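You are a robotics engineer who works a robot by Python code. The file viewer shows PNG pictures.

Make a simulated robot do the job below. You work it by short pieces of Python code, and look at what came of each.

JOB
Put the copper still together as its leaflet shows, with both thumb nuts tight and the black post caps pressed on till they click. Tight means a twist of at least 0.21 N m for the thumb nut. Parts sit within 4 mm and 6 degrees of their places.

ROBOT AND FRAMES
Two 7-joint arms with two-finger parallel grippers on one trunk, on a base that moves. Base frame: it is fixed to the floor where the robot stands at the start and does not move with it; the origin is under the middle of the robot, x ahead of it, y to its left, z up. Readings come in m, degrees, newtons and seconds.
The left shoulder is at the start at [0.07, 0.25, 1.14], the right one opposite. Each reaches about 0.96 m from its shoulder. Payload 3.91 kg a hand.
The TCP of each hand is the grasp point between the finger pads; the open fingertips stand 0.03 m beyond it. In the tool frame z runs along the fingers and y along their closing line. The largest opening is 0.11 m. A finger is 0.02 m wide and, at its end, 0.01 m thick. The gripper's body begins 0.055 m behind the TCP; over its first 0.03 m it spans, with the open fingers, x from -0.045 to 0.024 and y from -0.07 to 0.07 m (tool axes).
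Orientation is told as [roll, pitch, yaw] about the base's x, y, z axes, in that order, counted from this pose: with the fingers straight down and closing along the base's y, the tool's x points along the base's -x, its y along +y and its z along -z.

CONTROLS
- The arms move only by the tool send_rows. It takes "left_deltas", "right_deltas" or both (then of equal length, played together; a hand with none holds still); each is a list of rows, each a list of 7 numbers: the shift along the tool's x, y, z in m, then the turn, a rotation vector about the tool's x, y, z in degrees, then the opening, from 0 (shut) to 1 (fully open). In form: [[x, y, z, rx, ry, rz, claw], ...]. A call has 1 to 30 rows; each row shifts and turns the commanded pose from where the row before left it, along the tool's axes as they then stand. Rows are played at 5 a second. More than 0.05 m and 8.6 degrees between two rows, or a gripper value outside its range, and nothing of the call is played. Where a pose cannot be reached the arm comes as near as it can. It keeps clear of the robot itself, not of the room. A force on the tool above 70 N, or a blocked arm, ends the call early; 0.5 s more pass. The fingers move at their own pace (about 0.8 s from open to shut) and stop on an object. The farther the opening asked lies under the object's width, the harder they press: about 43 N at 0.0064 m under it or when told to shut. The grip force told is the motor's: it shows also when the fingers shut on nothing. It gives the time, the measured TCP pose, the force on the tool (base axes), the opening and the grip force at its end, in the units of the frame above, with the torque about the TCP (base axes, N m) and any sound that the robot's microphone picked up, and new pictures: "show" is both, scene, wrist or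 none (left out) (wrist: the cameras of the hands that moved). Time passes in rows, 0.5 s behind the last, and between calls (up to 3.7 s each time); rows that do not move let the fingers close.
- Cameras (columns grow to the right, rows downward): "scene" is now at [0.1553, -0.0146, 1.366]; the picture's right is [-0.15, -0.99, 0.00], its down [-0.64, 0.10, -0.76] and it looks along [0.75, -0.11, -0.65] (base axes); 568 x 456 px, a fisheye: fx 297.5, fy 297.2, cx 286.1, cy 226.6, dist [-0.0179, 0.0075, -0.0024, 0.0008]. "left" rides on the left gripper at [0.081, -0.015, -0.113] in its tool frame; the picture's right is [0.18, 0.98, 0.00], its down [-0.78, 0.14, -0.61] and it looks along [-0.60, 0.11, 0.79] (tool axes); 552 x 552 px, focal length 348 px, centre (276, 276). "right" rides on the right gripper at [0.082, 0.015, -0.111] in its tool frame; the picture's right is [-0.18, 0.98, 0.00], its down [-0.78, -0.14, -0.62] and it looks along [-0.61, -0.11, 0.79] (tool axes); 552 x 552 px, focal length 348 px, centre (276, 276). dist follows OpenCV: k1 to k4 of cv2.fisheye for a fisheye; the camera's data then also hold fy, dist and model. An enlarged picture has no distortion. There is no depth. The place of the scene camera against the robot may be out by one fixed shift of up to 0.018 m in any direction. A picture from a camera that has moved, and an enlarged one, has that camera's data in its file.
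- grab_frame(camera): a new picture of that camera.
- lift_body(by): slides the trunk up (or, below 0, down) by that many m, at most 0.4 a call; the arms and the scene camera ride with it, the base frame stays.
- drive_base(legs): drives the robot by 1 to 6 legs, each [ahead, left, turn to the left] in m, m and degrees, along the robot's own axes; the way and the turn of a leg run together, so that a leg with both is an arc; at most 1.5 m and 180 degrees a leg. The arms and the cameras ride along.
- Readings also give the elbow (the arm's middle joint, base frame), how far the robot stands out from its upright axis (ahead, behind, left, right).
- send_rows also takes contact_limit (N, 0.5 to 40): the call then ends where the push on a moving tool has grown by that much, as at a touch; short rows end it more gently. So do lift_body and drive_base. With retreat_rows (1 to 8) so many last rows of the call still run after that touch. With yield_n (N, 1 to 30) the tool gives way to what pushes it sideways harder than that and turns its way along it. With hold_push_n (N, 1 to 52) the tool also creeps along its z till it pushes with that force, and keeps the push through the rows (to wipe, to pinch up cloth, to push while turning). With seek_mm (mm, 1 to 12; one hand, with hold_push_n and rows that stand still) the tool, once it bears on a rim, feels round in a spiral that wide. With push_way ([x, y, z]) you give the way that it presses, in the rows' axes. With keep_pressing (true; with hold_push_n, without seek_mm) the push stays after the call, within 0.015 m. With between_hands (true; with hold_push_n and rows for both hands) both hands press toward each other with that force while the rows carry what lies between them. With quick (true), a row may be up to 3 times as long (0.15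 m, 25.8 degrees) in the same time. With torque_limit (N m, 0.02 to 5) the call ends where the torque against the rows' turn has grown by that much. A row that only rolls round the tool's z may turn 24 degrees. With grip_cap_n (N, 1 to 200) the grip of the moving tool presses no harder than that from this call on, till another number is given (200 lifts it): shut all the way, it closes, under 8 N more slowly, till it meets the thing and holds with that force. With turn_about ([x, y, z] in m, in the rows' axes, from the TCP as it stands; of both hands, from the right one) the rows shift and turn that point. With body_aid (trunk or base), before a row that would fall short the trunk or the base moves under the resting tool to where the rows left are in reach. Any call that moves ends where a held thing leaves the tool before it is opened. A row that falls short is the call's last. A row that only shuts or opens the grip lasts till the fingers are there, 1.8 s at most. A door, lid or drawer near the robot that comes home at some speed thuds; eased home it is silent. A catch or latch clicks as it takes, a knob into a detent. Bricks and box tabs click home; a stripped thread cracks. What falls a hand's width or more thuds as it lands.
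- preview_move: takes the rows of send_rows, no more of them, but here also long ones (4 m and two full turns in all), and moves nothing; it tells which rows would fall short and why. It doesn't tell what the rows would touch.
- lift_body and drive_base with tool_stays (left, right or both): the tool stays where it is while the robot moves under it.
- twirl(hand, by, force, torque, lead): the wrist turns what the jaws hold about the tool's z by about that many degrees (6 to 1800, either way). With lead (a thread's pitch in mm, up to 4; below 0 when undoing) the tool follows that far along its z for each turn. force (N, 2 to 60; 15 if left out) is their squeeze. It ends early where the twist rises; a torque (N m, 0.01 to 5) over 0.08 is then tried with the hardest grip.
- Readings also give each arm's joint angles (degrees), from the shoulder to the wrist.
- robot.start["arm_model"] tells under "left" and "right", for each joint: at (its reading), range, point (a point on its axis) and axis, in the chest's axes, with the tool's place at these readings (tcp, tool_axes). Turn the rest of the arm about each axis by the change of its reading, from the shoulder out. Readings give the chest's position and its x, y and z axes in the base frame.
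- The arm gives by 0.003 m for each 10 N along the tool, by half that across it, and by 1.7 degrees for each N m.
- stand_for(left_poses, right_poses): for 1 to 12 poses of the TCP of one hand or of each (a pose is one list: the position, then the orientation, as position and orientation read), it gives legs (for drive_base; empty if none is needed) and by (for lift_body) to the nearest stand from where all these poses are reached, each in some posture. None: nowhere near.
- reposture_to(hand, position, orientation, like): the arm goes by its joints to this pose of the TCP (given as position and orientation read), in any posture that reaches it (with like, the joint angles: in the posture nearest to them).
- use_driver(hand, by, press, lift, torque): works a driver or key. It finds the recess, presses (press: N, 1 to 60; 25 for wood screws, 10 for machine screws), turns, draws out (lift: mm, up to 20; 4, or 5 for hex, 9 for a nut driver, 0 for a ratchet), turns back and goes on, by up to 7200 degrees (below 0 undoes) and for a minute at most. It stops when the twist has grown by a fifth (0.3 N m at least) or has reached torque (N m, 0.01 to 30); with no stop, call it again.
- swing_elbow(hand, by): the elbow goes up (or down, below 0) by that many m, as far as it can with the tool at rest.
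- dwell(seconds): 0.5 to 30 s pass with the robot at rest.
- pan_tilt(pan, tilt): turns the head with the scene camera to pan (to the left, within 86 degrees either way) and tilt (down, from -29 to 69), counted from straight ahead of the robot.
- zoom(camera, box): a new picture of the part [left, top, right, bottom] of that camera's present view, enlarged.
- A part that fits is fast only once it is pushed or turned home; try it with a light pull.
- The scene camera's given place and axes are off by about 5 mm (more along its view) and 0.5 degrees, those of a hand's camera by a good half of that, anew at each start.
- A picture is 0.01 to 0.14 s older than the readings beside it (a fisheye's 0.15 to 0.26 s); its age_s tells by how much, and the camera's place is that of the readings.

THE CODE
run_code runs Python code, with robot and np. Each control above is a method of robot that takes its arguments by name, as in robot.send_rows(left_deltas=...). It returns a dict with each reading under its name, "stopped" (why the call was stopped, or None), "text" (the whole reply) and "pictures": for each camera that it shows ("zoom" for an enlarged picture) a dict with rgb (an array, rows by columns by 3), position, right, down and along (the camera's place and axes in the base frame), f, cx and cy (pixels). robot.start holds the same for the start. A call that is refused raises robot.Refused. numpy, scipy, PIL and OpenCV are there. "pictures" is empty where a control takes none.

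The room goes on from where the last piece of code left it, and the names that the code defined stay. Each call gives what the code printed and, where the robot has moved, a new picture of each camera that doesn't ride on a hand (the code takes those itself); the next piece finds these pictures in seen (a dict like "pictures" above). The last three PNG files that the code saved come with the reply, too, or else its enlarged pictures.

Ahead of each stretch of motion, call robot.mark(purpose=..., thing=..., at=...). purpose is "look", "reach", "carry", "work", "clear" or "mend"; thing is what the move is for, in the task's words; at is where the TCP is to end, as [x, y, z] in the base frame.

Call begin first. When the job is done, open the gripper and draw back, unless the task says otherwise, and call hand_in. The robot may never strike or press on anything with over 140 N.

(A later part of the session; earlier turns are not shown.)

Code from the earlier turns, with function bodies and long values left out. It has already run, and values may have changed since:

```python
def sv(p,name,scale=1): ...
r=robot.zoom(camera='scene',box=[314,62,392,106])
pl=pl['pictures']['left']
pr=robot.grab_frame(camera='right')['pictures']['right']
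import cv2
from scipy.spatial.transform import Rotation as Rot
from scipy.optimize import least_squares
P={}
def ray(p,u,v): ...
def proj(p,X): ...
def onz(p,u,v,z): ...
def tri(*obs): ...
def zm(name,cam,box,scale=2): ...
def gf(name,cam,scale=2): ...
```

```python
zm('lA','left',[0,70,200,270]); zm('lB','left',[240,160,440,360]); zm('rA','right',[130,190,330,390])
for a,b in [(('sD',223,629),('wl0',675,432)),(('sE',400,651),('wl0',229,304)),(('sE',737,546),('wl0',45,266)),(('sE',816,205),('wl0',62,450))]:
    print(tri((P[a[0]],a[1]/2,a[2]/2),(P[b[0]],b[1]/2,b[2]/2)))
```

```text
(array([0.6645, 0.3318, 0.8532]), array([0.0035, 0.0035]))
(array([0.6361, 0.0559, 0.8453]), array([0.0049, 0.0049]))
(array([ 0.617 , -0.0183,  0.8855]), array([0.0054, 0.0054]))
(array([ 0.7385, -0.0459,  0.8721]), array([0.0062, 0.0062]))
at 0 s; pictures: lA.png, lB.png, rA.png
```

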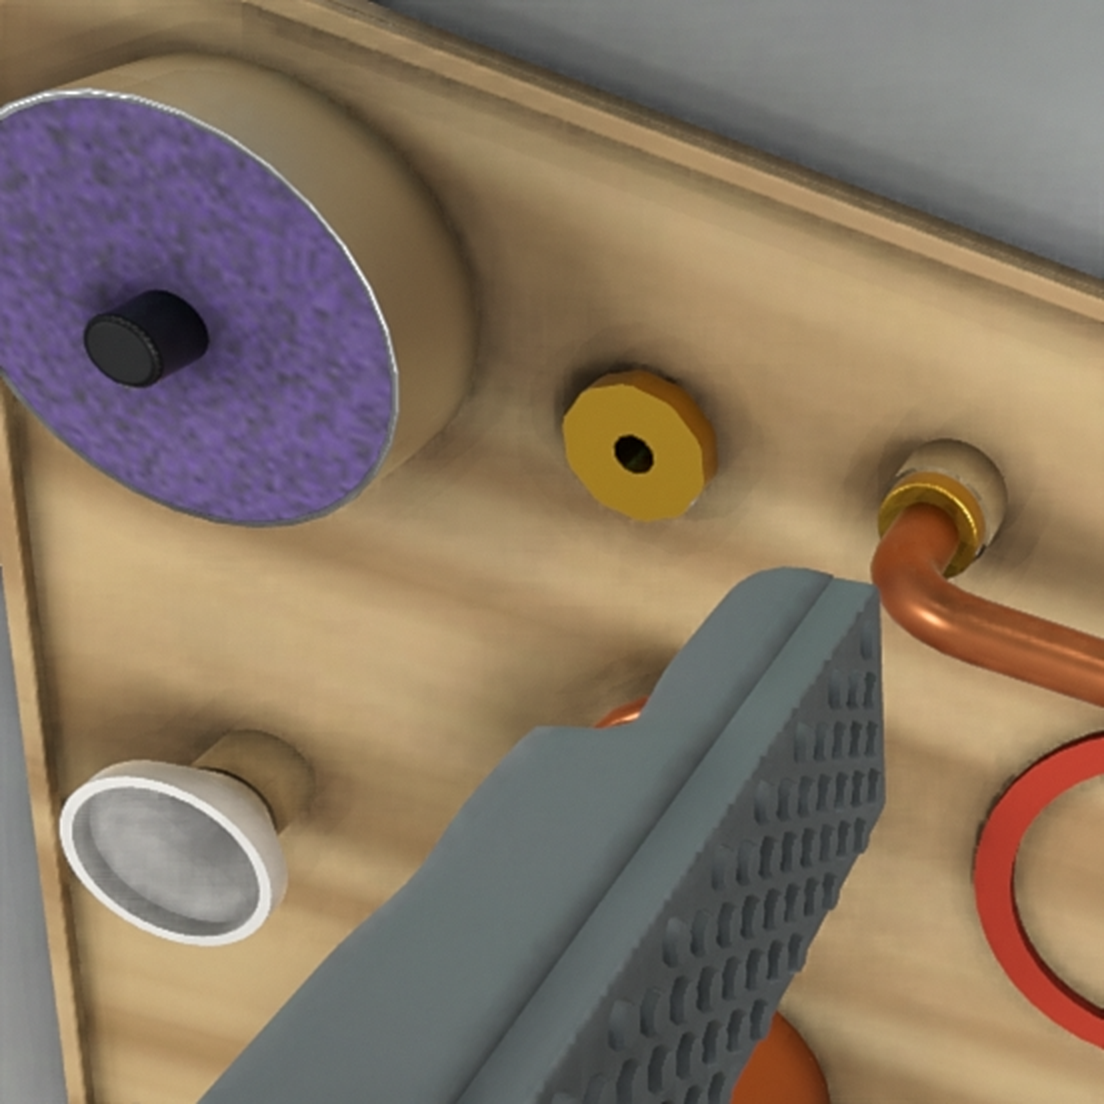

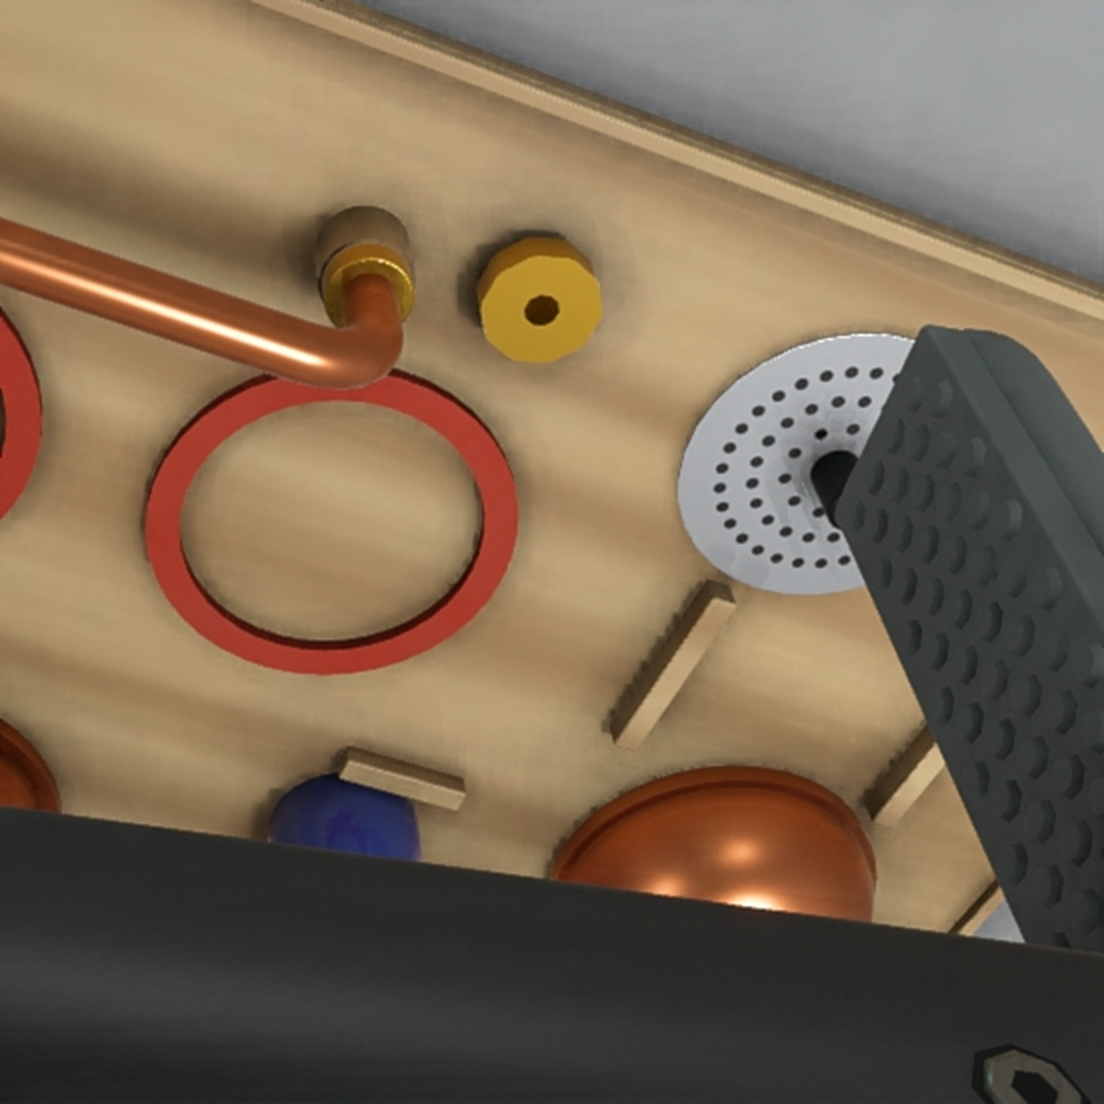

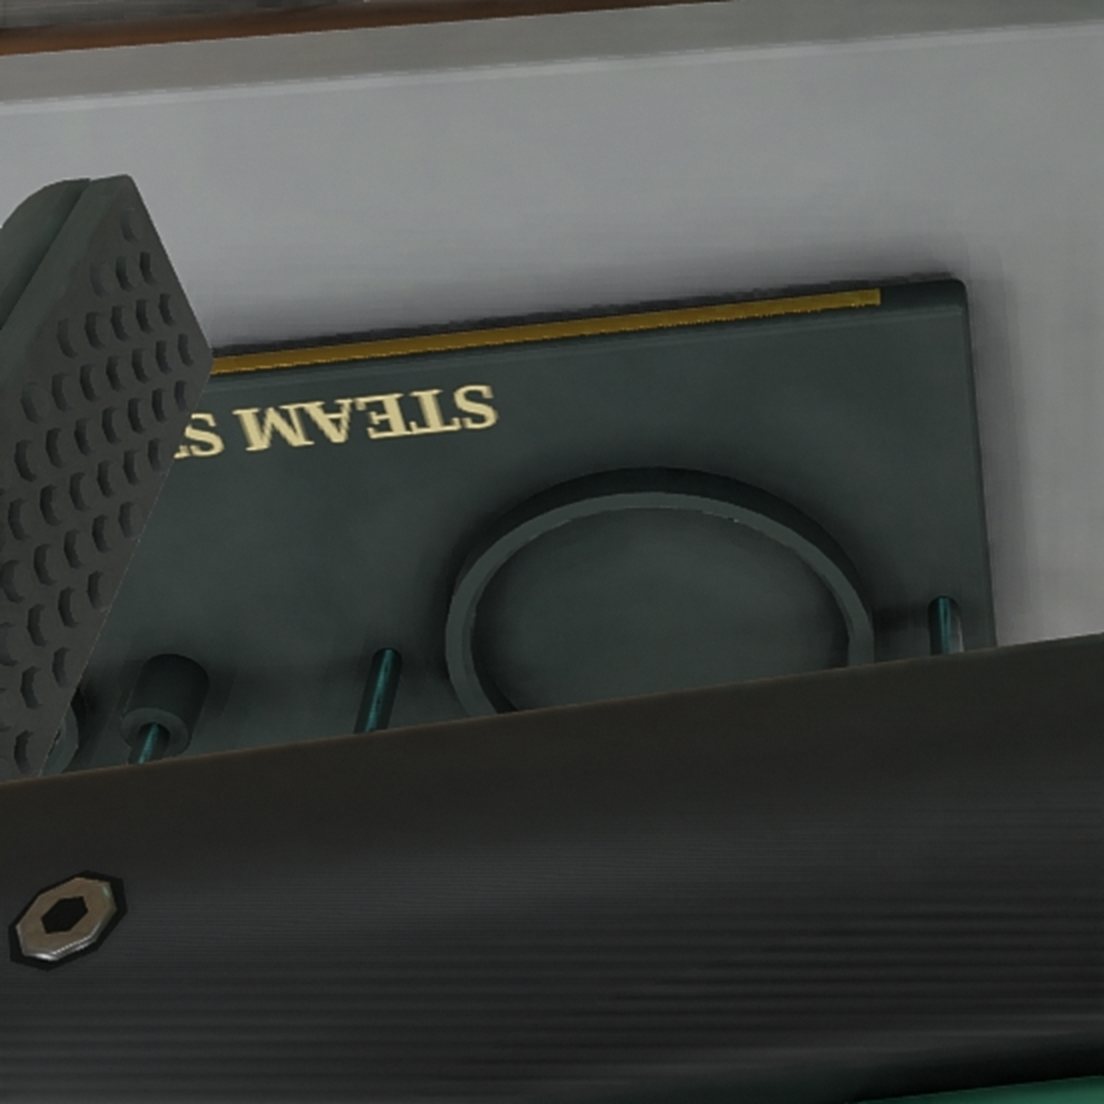

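```python
zm('sG','scene',[50,120,150,220]); zm('sH','scene',[290,215,400,295]); zm('sI','scene',[60,0,460,330])
S=robot.start
for sx in (-1,1):
  for sy in (-1,1):
    X=np.array(S['left_position'])+[0.01*sx,0.0549*sy,-0.03]; print('L',sx,sy,2*proj(P['sG'],X),2*proj(P['wl0'],X))
    X=np.array(S['right_position'])+[0.01*sx,0.0549*sy,-0.03]; print('R',sx,sy,2*proj(P['sH'],X),2*proj(P['wr0'],X))
```

```text
L -1 -1 [989.1627 918.0516] [309.553  375.3309]
R -1 -1 [1034.6117  845.8833] [316.6821 461.2721]
L -1 1 [474.9638 960.3977] [792.4472 454.4561]
R -1 1 [287.6034 938.5971] [798.5918 382.2224]
L 1 -1 [1012.8078  868.9787] [312.3982 455.3243]
R 1 -1 [976.8183 739.1383] [347.3346 529.565 ]
L 1 1 [517.0223 908.4766] [761.4786 523.3628]
R 1 1 [255.3761 825.2701] [795.6561 461.602 ]
at 0 s; pictures: sG.png, sH.png, sI.png
```

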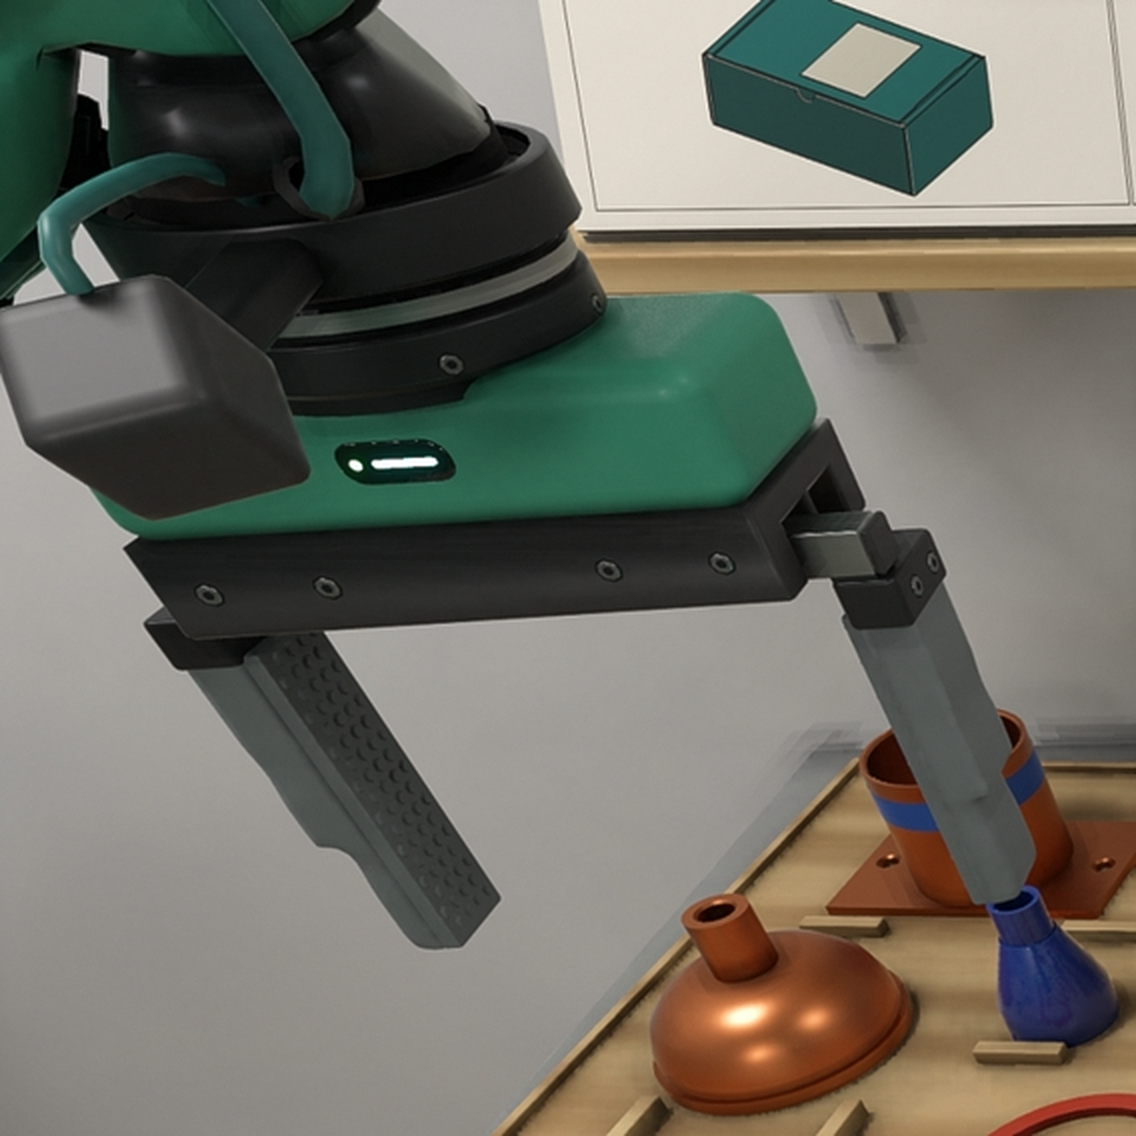

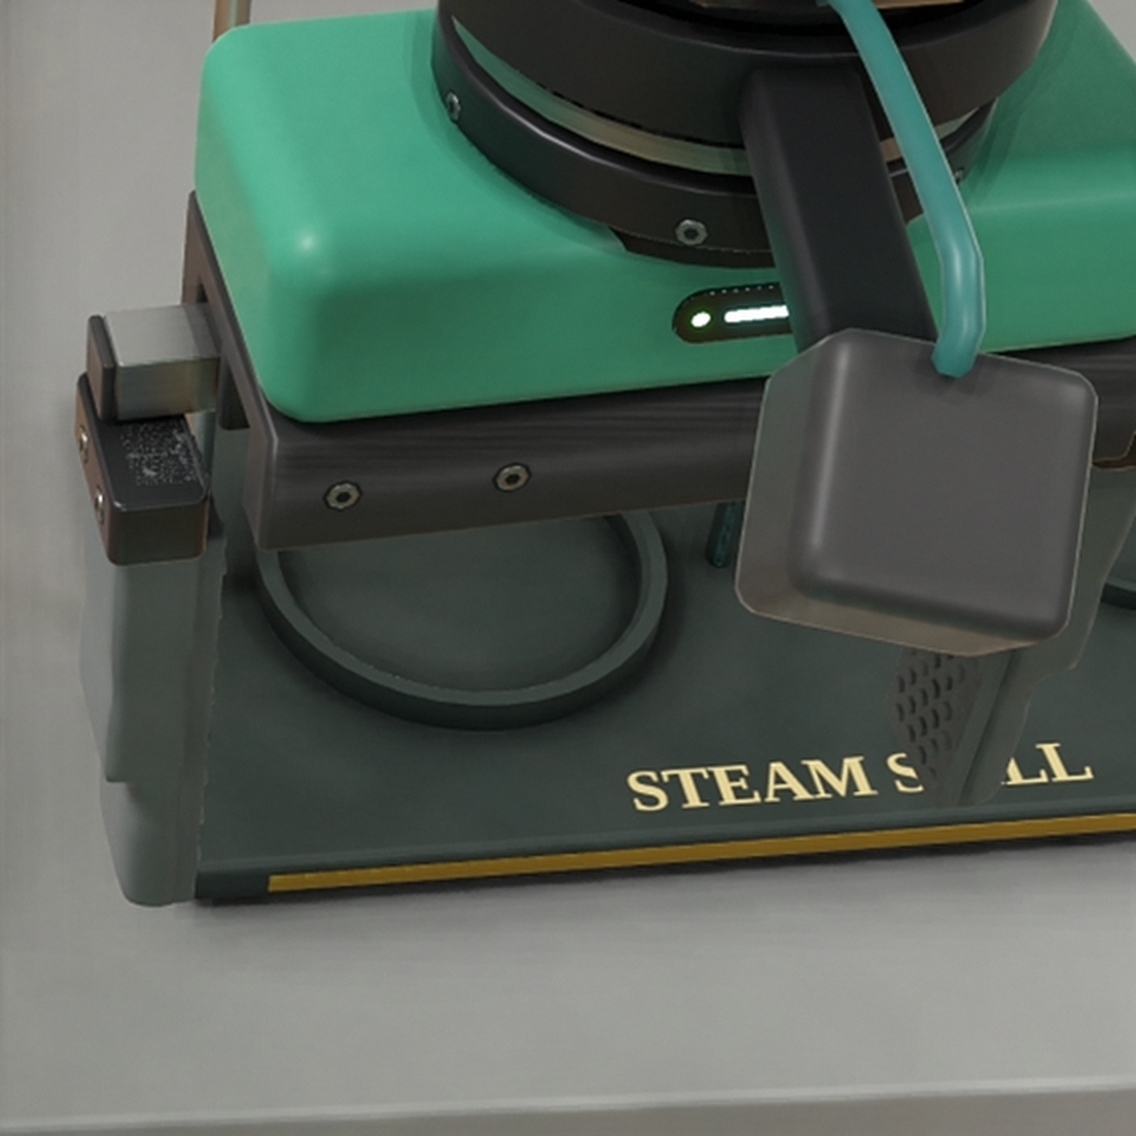

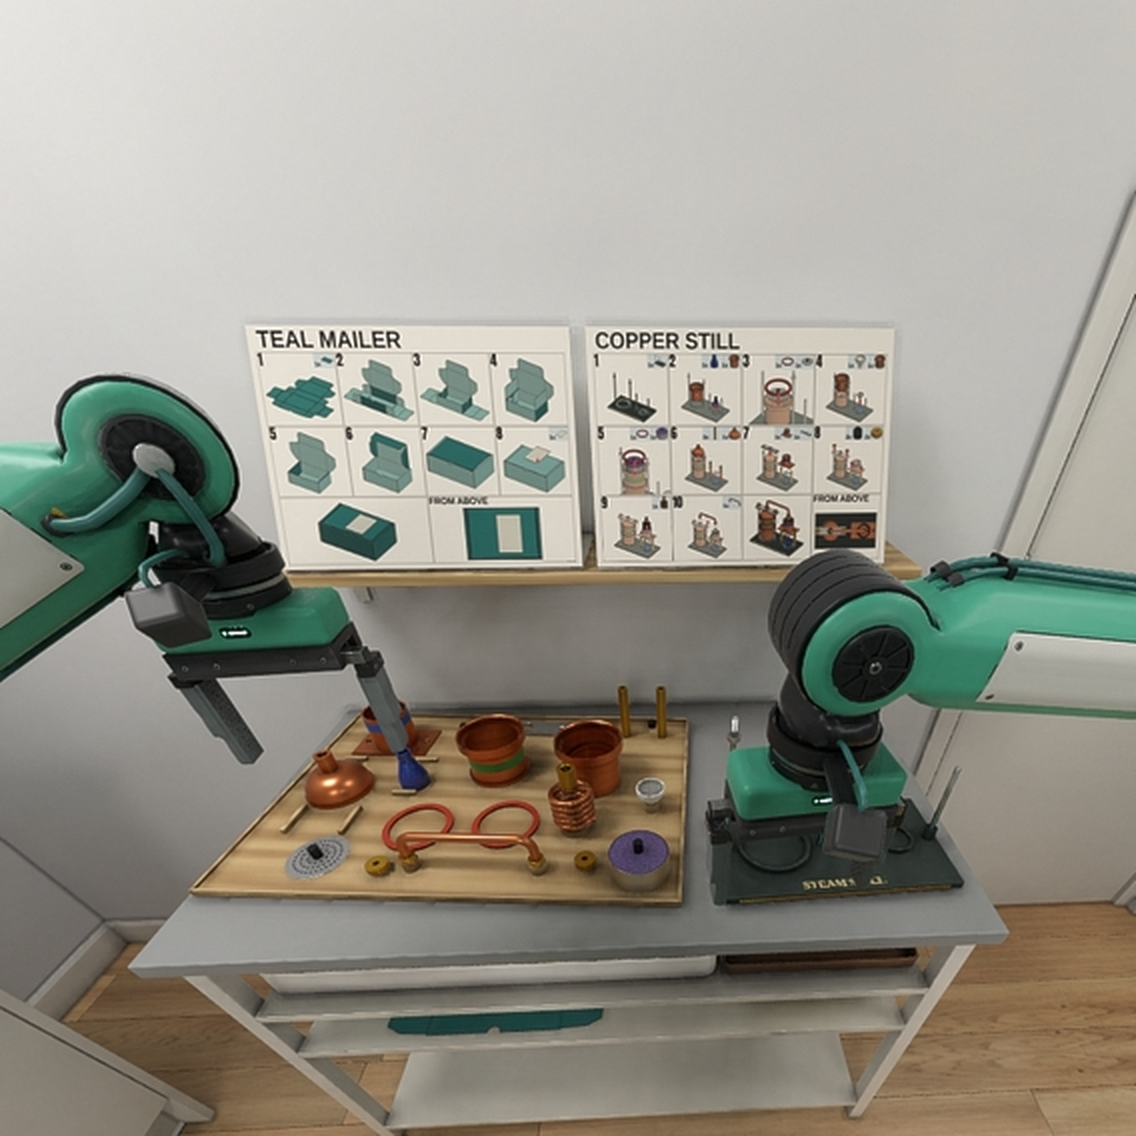

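```python
R0=np.diag([-1.,1,-1])
def o2R(o): return Rot.from_euler('xyz',o,degrees=True).as_matrix()@R0
def R2o(R): return Rot.from_matrix(R@R0).as_euler('xyz',degrees=True)
ST=dict(robot.start)
def snap(): return {h:(np.array(ST[h+'_position'],float),o2R(ST[h+'_orientation']),ST[h+'_opening']) for h in('left','right')}
for n,p in P.items():
    p['cam']='scene' if n[0]=='s' else ('left' if n in('wl0','lA','lB') else 'right'); p['st']=snap()
def zm(name,cam,box,scale=2):
    r=robot.zoom(camera=cam,box=[float(b) for b in box]); p=r['pictures']['zoom']; p['cam']=cam; p['st']=snap(); P[name]=p; sv(p,name+'.png',scale); return p
def gf(name,cam,scale=2):
    p=robot.grab_frame(camera=cam)['pictures'][cam]; p['cam']=cam; p['st']=snap(); P[name]=p; sv(p,name+'.png',scale); return p
CAL={c:np.zeros(6) for c in('scene','left','right')}
def cor(p,cal=None):
    c=(cal or CAL)[p['cam']]; M=np.stack([p['right'],p['down'],p['along']],1).astype(float)
    u,s,vt=np.linalg.svd(M); M=u@vt
    M2=M@Rot.from_rotvec(c[3:]).as_matrix(); q=dict(p)
    q['position']=p['position']+(c[:3] if p['cam']=='scene' else M@c[:3]); q['right'],q['down'],q['along']=M2.T
    return q
def C(n): return cor(P[n])
OBS=[]
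def ob(f,*a):
    for i in range(0,len(a),3): OBS.append((f,a[i],a[i+1],a[i+2]))
ob('nutL','sD',223,629,'sA',681,897,'lB',542,310)
ob('nutR','sE',400,651,'lA',633,454)
ob('bknob','sE',737,546,'lA',122,350)
ob('funnel','sE',816,205,'lA',166,860)
ob('rail1','sD',303,265,'lB',466,792); ob('rail2','sD',426,267,'lB',348,758)
ob('rail3','sA',519,755,'lB',724,598); ob('rail4','sA',606,638,'lB',623,746)
ob('stripe','sH',269,885,'rA',880,297)
ob('tabR','sI',1008,934,'wr0',5,437); ob('tabL','sI',129,968,'wl0',1103,331)
ob('brdR','sE',1011,931,'wr0',704,475)
# tool features: (hand,name)
for h,pic,l in [('left','wl0',[(158,628),(377,656),(854,716),(1030,738)]),('right','wr0',[(108,735),(283,711),(758,652),(975,625)]),('left','sG',[(720,563),(608,570),(327,587),(208,594)]),('right','sH',[None,None,(511,477),(342,495)])]:
    for i,uv in enumerate(l):
        if uv: ob((h,'scr',i),pic,*uv)
ob(('left','tip',1,-1),'lA',880,583); ob(('left','tip',-1,-1),'lA',884,800); ob(('left','tip',1,1),'lB',922,327,'sG',461,947); ob(('left','tip',-1,1),'lB',840,515,'sG',500,900)
ob(('right','tip',1,-1),'rA',131,177,'sH',942,806); ob(('right','tip',-1,-1),'rA',213,365,'sH',885,718); ob(('right','tip',1,1),'wr0',800,358,'sH',195,900); ob(('right','tip',-1,1),'wr0',797,440)
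G=np.array([0.024,-0.06,0.025,0.05,0.01,0.0,0.03,0.0])
G0=G.copy(); GS=np.array([.01,.02,.02,.02,.003,.001,.003,.001])
W={}
def toolpt(f,p,g):
    t,R,op=p['st'][f[0]]
    if f[1]=='scr': x=np.array([g[0],[-g[3],-g[2],g[2],g[3]][f[2]],g[1]])
    else: x=np.array([g[7]+g[4]*f[2],(op/2+g[5])*f[3],g[6]])
    return t+R@x
def BA(verbose=True):
    global G
    names=sorted({o[0] for o in OBS if isinstance(o[0],str)})
    for n in names:
        if n not in W: W[n]=tri(*[(C(o[1]),o[2]/2,o[3]/2) for o in OBS if o[0]==n])[0]
    cs=['scene','left','right']
    x0=np.concatenate([CAL[c] for c in cs]+[G]+[W[n] for n in names])
    pics=sorted({o[1] for o in OBS})
    def res(x,det=False):
        cal={c:x[6*i:6*i+6] for i,c in enumerate(cs)}; g=x[18:26]; w=dict(zip(names,x[26:].reshape(-1,3)))
        Q={n:cor(P[n],cal) for n in pics}; r=[]
        for f,pn,U,V in OBS:
            q=Q[pn]; X=w[f] if isinstance(f,str) else toolpt(f,q,g)
            d=np.linalg.norm(X-q['position']); e=(proj(q,X)-[U/2,V/2])
            sig=np.hypot(0.8,0.0003*q['f']/d)
            r.append(e/sig if not det else e*d/q['f']*1000)
        if det: return r
        r=list(np.concatenate(r))
        r+=list(cal['scene']/([.012]*3+[.008]*3))
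        for c in cs[1:]: r+=list(cal[c]/([.003]*3+[.005]*3))
        r+=list((g-G0)/GS)
        return np.array(r)
    s=least_squares(res,x0,loss='soft_l1',f_scale=2,x_scale=0.001); x=s.x
    for i,c in enumerate(cs): CAL[c]=x[6*i:6*i+6].copy()
    G=x[18:26].copy(); W.update(dict(zip(names,x[26:].reshape(-1,3).copy())))
    cov=np.sqrt(np.diag(np.linalg.inv(s.jac.T@s.jac)))
    for i,c in enumerate(cs): print(c,CAL[c][:3]*1000,np.degrees(CAL[c][3:]),'+-',(cov[6*i:6*i+3]*1000).round(1),np.degrees(cov[6*i+3:6*i+6]).round(2))
    print('G',G,'cost',s.cost,len(OBS))
    if verbose:
        for i,n in enumerate(names): print(n,W[n],(cov[26+3*i:29+3*i]*1000).round(1))
    for o,e in zip(OBS,res(x,True)):
        if np.linalg.norm(e)>0.8: print('  res',o,e.round(1))
BA()
```

```text
scene [-10.2762  -8.7113   5.9335] [-0.4018  0.1039 -0.1164] +- [1.4 0.7 2.2] [0.21 0.09 0.03]
left [-3.0325  1.6654  1.8209] [-0.5421 -0.1042 -0.4151] +- [0.3 1.5 1.6] [0.24 0.1  0.08]
right [0.7941 4.1686 1.0256] [0.2648 0.0108 0.2239] +- [0.4 1.5 1.6] [0.22 0.14 0.14]
G [ 0.0239 -0.0633  0.0254  0.0462  0.0096  0.0013  0.0314  0.0007] cost 25.445611573263395 52
bknob [ 0.6298 -0.031   0.8665] [1.8 0.6 2.2]
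brdR [ 0.5667 -0.0824  0.8033] [4.8 0.7 6.7]
funnel [ 0.7577 -0.0601  0.8532] [2.2 0.8 2.5]
nutL [0.6854 0.3418 0.8214] [2.5 1.3 2.9]
nutR [0.6507 0.0468 0.8223] [2.  0.6 2.4]
rail1 [0.8561 0.3703 0.8124] [4.6 2.2 4.2]
rail2 [0.8504 0.3312 0.8112] [4.2 1.8 3.9]
rail3 [0.7685 0.4217 0.8137] [3.8 2.4 4. ]
rail4 [0.8268 0.4113 0.8145] [4.6 2.7 4.4]
stripe [ 0.5577 -0.1624  0.8023] [4.5 1.3 6.7]
tabL [0.5739 0.6073 0.7938] [2.6 4.8 5.5]
tabR [ 0.4584 -0.5011  0.8008] [ 4.7  9.8 10.7]
  res ('tabR', 'sI', 1008, 934) [ 1.1 -1.9]
  res ('tabL', 'sI', 129, 968) [2.3 0.4]
  res ('brdR', 'wr0', 704, 475) [0.9 3.6]
  res (('right', 'tip', 1, -1), 'sH', 942, 806) [-0.6  0.6]
  res (('right', 'tip', -1, -1), 'sH', 885, 718) [ 0.4 -1.2]
at 0 s; pictures: none, as the robot has not moved
```

```python
def oz(n,U,V,z): return onz(C(n),U/2,V/2,z)
def circ_res(n,pts,c,r):
    X=np.array([oz(n,U,V,c[2]) for U,V in pts]); return np.linalg.norm(X[:,:2]-c[:2],axis=1)-r
def fitc(n,pts,z):
    X=np.array([oz(n,U,V,z) for U,V in pts])[:,:2]
    s=least_squares(lambda a:np.linalg.norm(X-a[:2],axis=1)-a[2],[*X.mean(0),0.02]); return s.x,np.abs(s.fun).max()
def zat(n,U,V,xy):
    o,d=ray(C(n),U/2,V/2); t=((np.array(xy[:2])-o[:2])@d[:2])/(d[:2]@d[:2]); return o+t*d
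ZB=0.808
for z in (0.87,0.88,0.89):
    print('boiler top',z,fitc('sC',[(264,555),(700,520),(520,416),(460,660),(340,455),(640,445),(320,632),(620,622)],z))
    print('col top',z,fitc('sB',[(144,428),(553,385),(400,292),(275,508),(250,322),(500,315),(450,475)],z))
print('boiler bot',fitc('sC',[(690,795),(530,907),(620,882),(670,840)],ZB))
print('col bot',fitc('sB',[(385,723),(240,660),(588,595),(300,708),(520,680)],ZB))
print('ringL',fitc('sD',[(254,490),(500,323),(622,395),(380,352),(290,540)],ZB+0.003),fitc('lB',[(147,525),(518,510),(325,674),(240,393),(440,400),(200,625),(450,630)],ZB+0.003))
print('ringL in',fitc('lB',[(181,525),(484,510),(325,648),(335,401)],ZB+0.003))
print('ringR',fitc('sB',[(240,970),(490,799),(640,900),(380,1068),(330,845)],ZB+0.003))
print('sieve',fitc('sA',[(273,920),(505,776),(568,825),(355,968),(380,800),(480,930)],ZB+0.002))
print('dome',fitc('sA',[(365,610),(460,657),(679,525),(580,630),(650,580)],ZB))
print('flask',fitc('sD',[(350,225),(508,200),(440,255),(485,238)],ZB))
print('basket top',fitc('sE',[(553,620),(931,595),(760,473),(730,752),(620,510),(860,712)],0.848))
print('basket bot',fitc('sE',[(572,770),(933,745),(745,869),(640,842),(850,842)],ZB))
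print('spacer1',oz('sC',726,512,ZB),'spacer2',oz('sC',949,515,ZB),'capR',oz('sC',885,455,ZB))
for nm,a in [('sp1',('sC',699,210,oz('sC',726,512,ZB))),('sp2',('sC',940,213,oz('sC',949,515,ZB)))]: print(nm,zat(*a))
print('cup corners',[oz('sA',*uv,ZB+0.004) for uv in [(574,402),(903,411),(976,299)]],'holes',oz('sA',648,345,ZB+.004),oz('sA',910,349,ZB+.004))
print('yoke',oz('sB',570,358,ZB+0.011),oz('sB',772,368,ZB+0.011),oz('sB',826,340,ZB+0.011),'capL',oz('sB',190,346,ZB+0.016))
print('coil',oz('sE',355,455,ZB),'pipe',oz('sD',412,648,ZB),oz('sD',1063,660,ZB))
ZP=0.812
print('base',[oz('sF',*uv,ZP) for uv in [(981,822),(790,524)]],oz('rA',963,305,ZP))
print('ring big',fitc('sH',[(265,590),(470,705),(666,570),(340,672),(600,672)],ZP+0.006),'small',fitc('sF',[(801,670),(745,710),(785,695),(770,635),(715,707)],ZP+0.006))
print('rod1',oz('rA',943,610,ZP),'rod2',oz('rA',387,658,ZP),oz('sH',719,562,ZP),'post1',oz('rA',175,677,ZP),'post2',oz('sF',853,660,ZP))
print(zat('sF',156,230,oz('rA',943,610,ZP)),zat('sF',961,411,oz('sF',853,660,ZP)))
print('board',[oz('sI',*uv,ZB+0.005) for uv in [(192,888),(682,897),(688,718),(362,712)]])
print('wall',[oz('sI',*uv,0.80) for uv in [(400,710),(720,708)]])
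```

```text
boiler top 0.87 (array([0.8825, 0.0349, 0.0588]), np.float64(0.0007091667973783203))
col top 0.87 (array([0.9271, 0.2052, 0.0576]), np.float64(0.0020326591881845643))
boiler top 0.88 (array([0.8678, 0.0337, 0.0576]), np.float64(0.0006950380968537354))
col top 0.88 (array([0.9115, 0.2006, 0.0564]), np.float64(0.0019921626067945647))
boiler top 0.89 (array([0.8531, 0.0326, 0.0564]), np.float64(0.0006809093965053289))
col top 0.89 (array([0.8959, 0.1961, 0.0553]), np.float64(0.0019516660256576196))
boiler bot (array([0.8407, 0.0305, 0.0451]), np.float64(0.00033592139794991205))
col bot (array([0.8998, 0.1967, 0.0513]), np.float64(0.0011300793816586968))
ringL (array([0.7678, 0.3066, 0.0516]), np.float64(0.0006754166179486903)) (array([0.768 , 0.3073, 0.051 ]), np.float64(0.0011712005070191323))
ringL in (array([0.768 , 0.3075, 0.0421]), np.float64(0.00012531060408497302))
ringR (array([0.7542, 0.1714, 0.0517]), np.float64(0.0002508478508537748))
sieve (array([0.7225, 0.4372, 0.0424]), np.float64(0.0006196230354356264))
dome (array([0.883 , 0.4606, 0.0529]), np.float64(0.0011145994338478474))
flask (array([0.8831, 0.3386, 0.025 ]), np.float64(0.0012519416272655653))
basket top (array([ 0.6297, -0.0311,  0.0415]), np.float64(0.0004093550835093662))
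basket bot (array([ 0.6309, -0.0315,  0.0423]), np.float64(0.0004917683504883363))
spacer1 [ 0.9738 -0.0329  0.808 ] spacer2 [ 0.9623 -0.1015  0.808 ] capR [ 0.9986 -0.085   0.808 ]
sp1 [ 0.9738 -0.0327  0.9134]
sp2 [ 0.9623 -0.1016  0.9134]
cup corners [array([0.9841, 0.4745, 0.812 ]), array([0.9584, 0.3394, 0.812 ]), array([1.0393, 0.3273, 0.812 ])] holes [1.0228 0.4575 0.812 ] [1.0039 0.3469 0.812 ]
yoke [1.0191 0.1587 0.819 ] [1.0034 0.0917 0.819 ] [1.018  0.0743 0.819 ] capL [1.0365 0.2826 0.824 ]
coil [0.7312 0.0599 0.808 ] pipe [0.6837 0.2959 0.808 ] [0.6528 0.1143 0.808 ]
base [array([ 0.5398, -0.4818,  0.812 ]), array([ 0.7161, -0.4924,  0.812 ])] [ 0.5574 -0.1434  0.812 ]
ring big (array([ 0.6472, -0.2329,  0.0551]), np.float64(0.0012426399359422372)) small (array([ 0.6326, -0.418 ,  0.0292]), np.float64(0.0019007651009888306))
rod1 [ 0.6481 -0.1608  0.812 ] rod2 [ 0.6381 -0.3062  0.812 ] [ 0.6369 -0.3041  0.812 ] post1 [ 0.6344 -0.3633  0.812 ] post2 [ 0.6296 -0.4768  0.812 ]
[ 0.6484 -0.1598  1.0441] [ 0.6308 -0.4756  0.9463]
board [array([0.6812, 0.5832, 0.813 ]), array([ 0.5683, -0.0843,  0.813 ]), array([ 1.0113, -0.1606,  0.813 ]), array([1.1291, 0.5012, 0.813 ])]
wall [array([1.149 , 0.4365, 0.8   ]), array([ 1.0607, -0.2377,  0.8   ])]
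at 0 s; pictures: none, as the robot has not moved
```

```python
a=oz('sI',400,710,0.8); b=oz('sI',720,708,0.8); t=(a-b)/np.linalg.norm(a-b); nW=np.array([t[1],-t[0],0]); print('wall n',nW,nW@a, np.degrees(np.arctan2(nW[1],nW[0])))
def onplane(n,U,V,nn,dd):
    o,d=ray(C(n),U/2,V/2); return o+d*(dd-nn@o)/(nn@d)
X=onplane('sI',888,541,nW,nW@a); print('shelf back',X); Y=oz('sI',921,567,X[2]); print('front',Y,nW@a-nW@Y); Y=oz('sI',290,572,X[2]); print('front',Y,nW@a-nW@Y)
print('table',oz('sI',1008,934,.8),oz('sI',129,968,.8))
zm('sJ','scene',[330,70,430,170]); zm('sK','scene',[180,330,400,456]); zm('sL','scene',[90,85,190,185])
```

```text
wall n [ 0.9915 -0.1298  0.    ] 1.0826158563992443 -7.4562096493148955
shelf back [ 1.0253 -0.5089  1.1304]
front [ 0.8848 -0.4952  1.1304] 0.141011634628326
front [0.9888 0.4323 1.1304] 0.15824129536392262
table [ 0.4573 -0.4997  0.8   ] [0.5698 0.6022 0.8   ]
at 0 s; pictures: sJ.png, sK.png, sL.png
```

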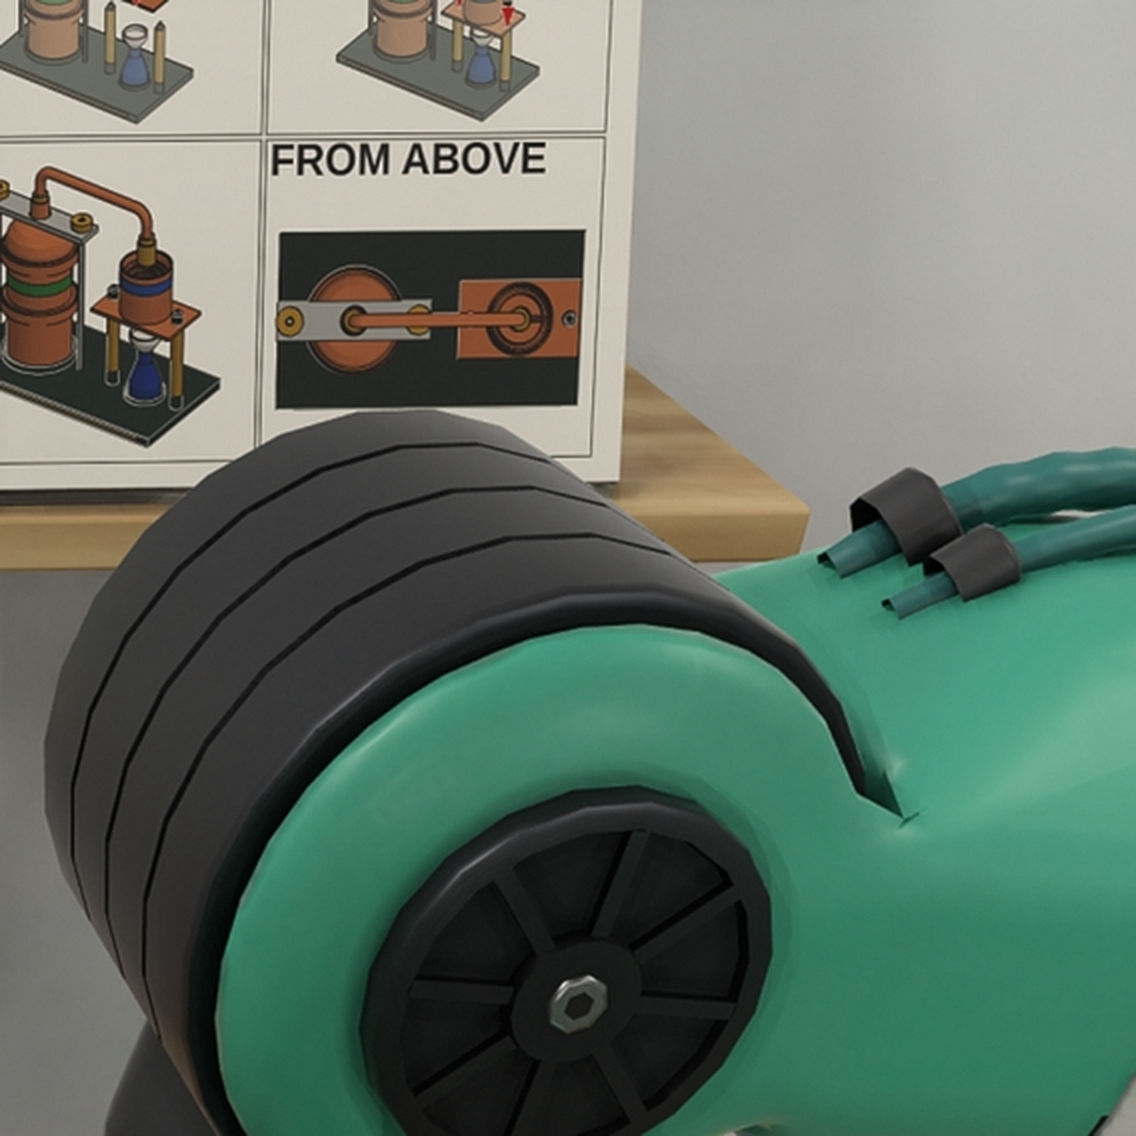

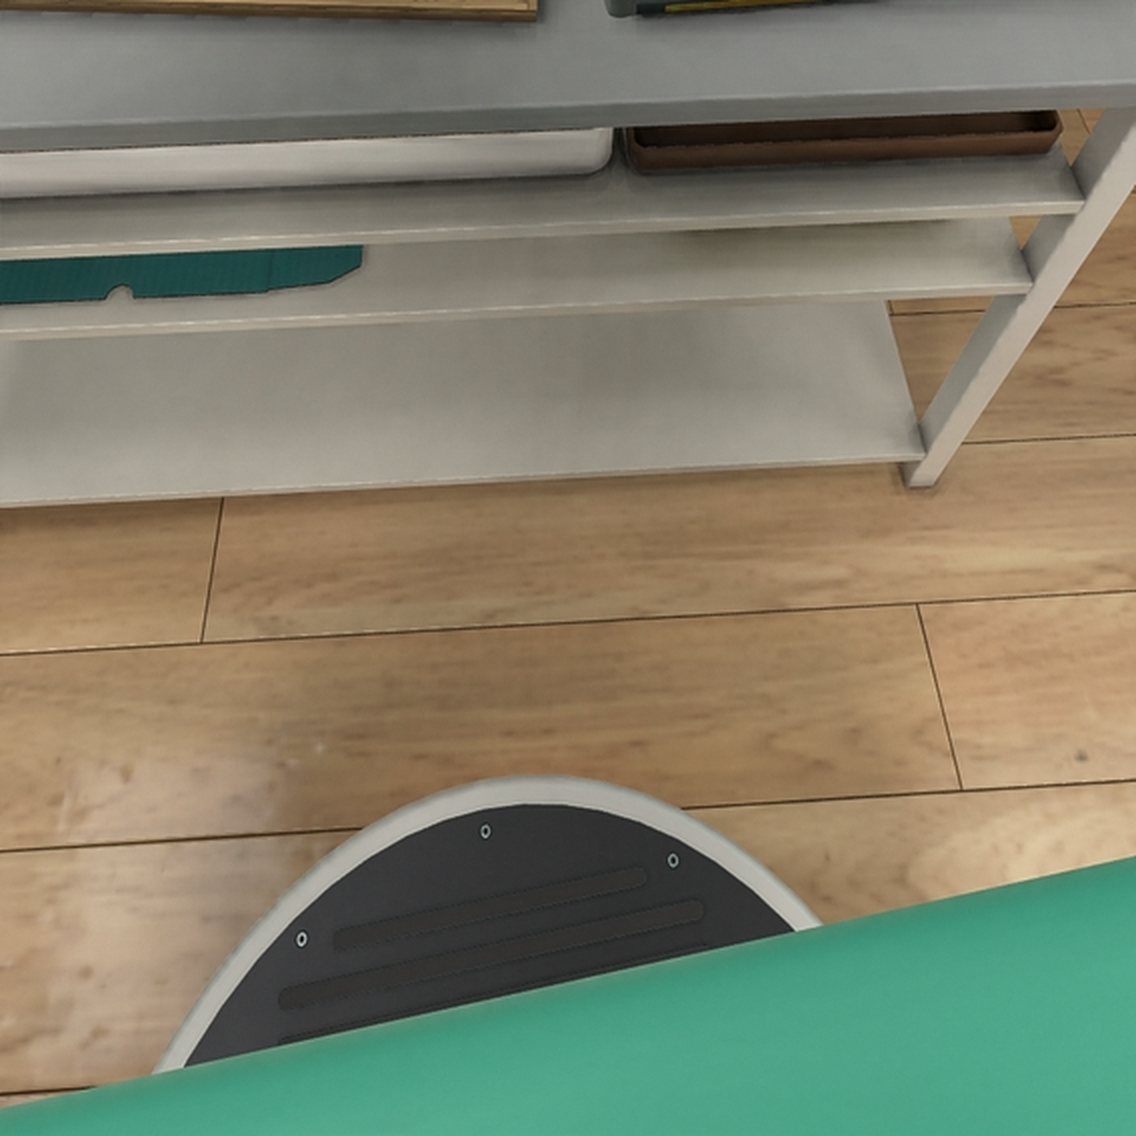

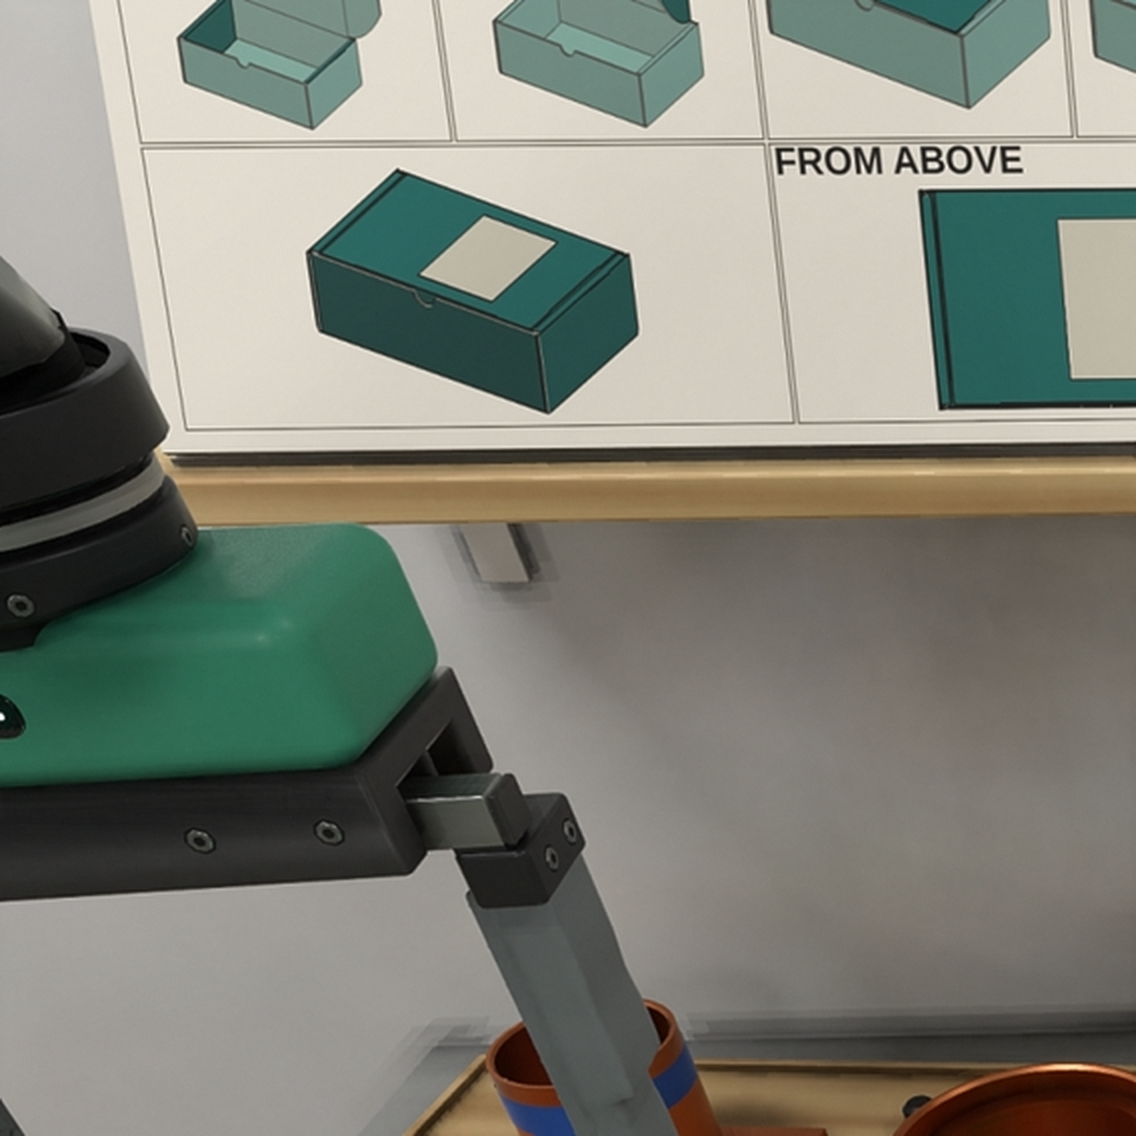

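```python
AM=robot.start['arm_model']
def fk(h,q,chest=None):
    m=AM[h]; R=np.eye(3); t=np.zeros(3); pts=[]
    for i in range(7):
        p=np.array(m['point'][i]); a=np.array(m['axis'][i]); a=a/np.linalg.norm(a)
        pts.append(R@p+t)
        Ri=Rot.from_rotvec(a*np.radians(q[i]-m['at'][i])).as_matrix()
        t=R@(p-Ri@p)+t; R=R@Ri
    tcp=R@np.array(m['tcp'])+t; Rt=R@np.array(m['tool_axes']).T; pts=np.array(pts)
    if chest is not None:
        c,Rc=chest; return Rc@tcp+c,Rc@Rt,pts@Rc.T+c
    return tcp,Rt,pts
def ik(h,pos,R,chest,q0,w=0.02):
    rg=np.array(AM[h]['range']); q0=np.clip(np.array(q0,float),rg[:,0]+2.1,rg[:,1]-2.1)
    def res(q):
        t,Rt,_=fk(h,q,chest); return np.r_[(t-pos)*1000,np.degrees(Rot.from_matrix(Rt@R.T).as_rotvec())*3,(q-q0)*w]
    s=least_squares(res,q0,bounds=(rg[:,0]+2,rg[:,1]-2)); return s.x,np.linalg.norm(s.fun[:6])
def Rz(a): return Rot.from_euler('z',a,degrees=True).as_matrix()
def ori(yaw,tilt=0): return o2R([0,-tilt,yaw])   # tilt>0: fingers point ahead (along yaw), wrist nearer
print(ori(0,30)[:,2], fk('left',AM['left']['at'])[2])
T={'flask':((0.883,0.339,0.89),-30,0),'cup':((1.013,0.402,0.865),-9.6,25),'capL':((1.036,0.283,0.84),-9.6,20),'yoke':((1.016,0.159,0.84),-99.6,0),'spacer':((0.962,-0.10,0.9),-30,45),'capR':((0.9986,-0.085,0.84),-20,20),
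'dome':((0.883,0.46,0.89),-30,0),'sieve':((0.72,0.437,0.845),-30,0),'basket':((0.63,-0.031,0.88),-68,0),'boilerP':((0.643,-0.233,0.9),-68,0),'over':((0.643,-0.233,1.15),-68,0),'flaskP':((0.632,-0.42,0.89),-50,0),'post2':((0.63,-0.476,1.05),-50,45),'cupP':((0.632,-0.42,1.0),-3.4,25),'cap2':((0.63,-0.476,0.97),-40,20),'pipe':((0.638,-0.326,1.15),-93,0),'nut':((0.648,-0.16,1.07),-60,0)}
for bx,by,yw,zc in [(0.19,-0.03,-35,1.22),(0.19,0.0,-45,1.22),(0.19,-0.05,-25,1.22)]:
    ch=(np.array([bx,by,zc]),Rz(yw)); sh=ch[1]@np.array(AM['left']['point'][1])+ch[0]; print(bx,by,yw,'shoulder',sh)
    for n,(p,y,t) in T.items():
        R=ori(y,t); q,e=ik('left',np.array(p),R,ch,AM['left']['at']); wr=np.array(p)-R[:,2]*0.19
        print('  %-8s d=%.3f e=%.1f'%(n,np.linalg.norm(wr-sh),e),q.round(0),fk('left',q,ch)[2][3].round(2))
pR=C('sI'); wc=np.array(S['right_position'])+[0,0,0.19]; print(2*proj(pR,wc),2*proj(pR,wc+[-0.04,0,0]),2*proj(pR,wc+[0,0,0.05]),2*proj(pR,wc+[0.04,0,0.05]),2*proj(pR,wc+[0,0.05,0]))
```

```text
[ 0.5    0.    -0.866] [[0.0657 0.1742 0.0006]
 [0.0657 0.2498 0.0006]
 [0.1513 0.3337 0.0071]
 [0.363  0.5165 0.0314]
 [0.43   0.4328 0.0854]
 [0.5372 0.2324 0.1934]
 [0.5376 0.2324 0.1384]]
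0.19 -0.03 -35 shoulder [0.3871 0.1369 1.2206]
  flask    d=0.554 e=19.9 [  33.  101.  -65.   98.  -90.   58. -170.] [0.59 0.48 1.27]
  cup      d=0.640 e=5.9 [  99.   94. -128.   75.  -89.   37. -170.] [0.61 0.47 1.21]
  capL     d=0.638 e=0.0 [  61.   82.  -88.   74.  -94.   44. -159.] [0.67 0.42 1.18]
  yoke     d=0.658 e=114.1 [ 101.   68. -145.   92. -135.   36. -170.] [0.73 0.34 1.23]
  spacer   d=0.523 e=0.0 [  59.   61.  -78.  101. -148.   50. -116.] [0.73 0.31 1.12]
  capR     d=0.619 e=0.0 [  65.   52.  -82.   79. -118.   62. -132.] [0.76 0.25 1.11]
  dome     d=0.608 e=52.2 [  18.  108.  -65.   94.  -90.   42. -170.] [0.59 0.47 1.33]
  sieve    d=0.485 e=17.9 [   7.  116.  -78.  112.  -90.   18. -170.] [0.58 0.45 1.38]
  basket   d=0.331 e=0.0 [  63.   63.  -90.  135. -116.   82. -139.] [0.73 0.32 1.13]
  boilerP  d=0.468 e=0.0 [  70.   33.  -87.  111. -108.   89. -135.] [0.77 0.12 1.1 ]
  over     d=0.465 e=0.0 [  89.   31.  -70.  112.  -83.  108. -131.] [0.78 0.09 1.22]
  flaskP   d=0.624 e=0.0 [  73.    7.  -87.   78. -107.   87. -124.] [ 0.72 -0.06  1.1 ]
  post2    d=0.535 e=0.0 [  82.    9.  -87.   98. -141.   81. -103.] [ 0.73 -0.06  1.17]
  cupP     d=0.578 e=0.0 [  81.    4.  -87.   89. -122.  103.  -67.] [ 0.72 -0.08  1.16]
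  cap2     d=0.607 e=0.0 [  79.    3.  -87.   82. -120.   85. -106.] [ 0.71 -0.09  1.15]
  pipe     d=0.540 e=0.0 [  90.   18.  -73.   97.  -87.  107. -159.] [0.76 0.   1.23]
  nut      d=0.397 e=0.0 [  81.   43.  -73.  124.  -89.  103. -125.] [0.78 0.18 1.18]
0.19 0.0 -45 shoulder [0.4131 0.1302 1.2206]
  flask    d=0.533 e=17.5 [  58.  111.  -93.  102.  -90.   56. -170.] [0.61 0.48 1.29]
  cup      d=0.621 e=3.4 [  90.  108. -119.   79.  -90.   37. -170.] [0.61 0.48 1.21]
  capL     d=0.616 e=0.0 [  66.   94. -101.   80.  -91.   38. -155.] [0.69 0.42 1.22]
  yoke     d=0.633 e=115.4 [ 102.   81. -145.   95. -137.   41. -170.] [0.75 0.35 1.22]
  spacer   d=0.498 e=0.0 [  59.   72.  -81.  106. -150.   50. -107.] [0.76 0.31 1.15]
  capR     d=0.594 e=0.0 [  63.   64.  -82.   85. -118.   60. -126.] [0.78 0.25 1.13]
  dome     d=0.591 e=50.0 [  39.  116.  -91.   97.  -90.   39. -170.] [0.6  0.46 1.34]
  sieve    d=0.472 e=15.4 [  19.  120. -100.  114.  -90.   11. -170.] [0.62 0.43 1.39]
  basket   d=0.309 e=0.0 [  61.   72.  -91.  139. -117.   79. -133.] [0.77 0.3  1.15]
  boilerP  d=0.449 e=0.0 [  68.   42.  -85.  115. -108.   88. -131.] [0.8  0.1  1.11]
  over     d=0.446 e=0.0 [  88.   40.  -69.  115.  -82.  109. -126.] [0.81 0.07 1.22]
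  flaskP   d=0.609 e=0.0 [  72.   16.  -85.   82. -107.   87. -120.] [ 0.74 -0.07  1.1 ]
  post2    d=0.521 e=0.0 [  82.   17.  -86.  101. -141.   84. -101.] [ 0.76 -0.07  1.17]
  cupP     d=0.565 e=0.0 [  80.   13.  -85.   92. -122.  105.  -64.] [ 0.74 -0.1   1.16]
  cap2     d=0.593 e=0.0 [  79.   12.  -86.   85. -120.   87. -102.] [ 0.73 -0.1   1.15]
  pipe     d=0.522 e=0.0 [  89.   28.  -72.  101.  -87.  108. -154.] [ 0.79 -0.01  1.22]
  nut      d=0.375 e=0.0 [  80.   52.  -72.  128.  -88.  102. -120.] [0.81 0.16 1.18]
0.19 -0.05 -25 shoulder [0.3551 0.1486 1.2206]
  flask    d=0.579 e=22.7 [ 120.   83. -145.   93.  -93.   64. -170.] [0.58 0.48 1.24]
  cup      d=0.663 e=8.8 [  72.   80.  -98.   70.  -90.   40. -170.] [0.6  0.47 1.19]
  capL     d=0.665 e=0.0 [  61.   68.  -80.   67.  -99.   51. -163.] [0.64 0.41 1.14]
  yoke     d=0.688 e=115.2 [  99.   54. -145.   87. -134.   30. -170.] [0.71 0.33 1.24]
  spacer   d=0.555 e=0.0 [  62.   49.  -79.   94. -145.   50. -124.] [0.7  0.3  1.09]
  capR     d=0.652 e=0.0 [  68.   38.  -83.   71. -117.   62. -138.] [0.73 0.23 1.1 ]
  dome     d=0.629 e=54.4 [ -22.  106.  -20.   90.  -90.   46. -170.] [0.57 0.48 1.31]
  sieve    d=0.501 e=19.9 [ -10.  113.  -52.  109.  -90.   26. -170.] [0.55 0.47 1.36]
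  basket   d=0.361 e=0.0 [  65.   53.  -90.  130. -114.   85. -145.] [0.7  0.33 1.11]
  boilerP  d=0.496 e=0.0 [  71.   23.  -88.  106. -108.   89. -140.] [0.74 0.13 1.1 ]
  over     d=0.493 e=0.0 [  90.   21.  -72.  107.  -85.  107. -137.] [0.75 0.1  1.23]
  flaskP   d=0.648 e=0.0 [  73.   -4.  -89.   72. -106.   86. -129.] [ 0.68 -0.05  1.11]
  post2    d=0.556 e=0.0 [  83.   -0.  -88.   94. -140.   77. -107.] [ 0.71 -0.04  1.17]
  cupP     d=0.599 e=0.0 [  82.   -5.  -89.   84. -122.  100.  -71.] [ 0.69 -0.07  1.17]
  cap2     d=0.629 e=0.0 [  80.   -7.  -89.   77. -119.   83. -110.] [ 0.68 -0.08  1.15]
  pipe     d=0.565 e=0.0 [  91.    9.  -74.   92.  -88.  106. -164.] [0.73 0.02 1.24]
  nut      d=0.427 e=0.0 [  82.   33.  -75.  119.  -91.  103. -130.] [0.75 0.19 1.18]
[844.8926 630.0465] [876.2558 663.3991] [866.718  530.0782] [836.0621 510.8957] [756.1495 635.3793]
at 0 s; pictures: none, as the robot has not moved
```

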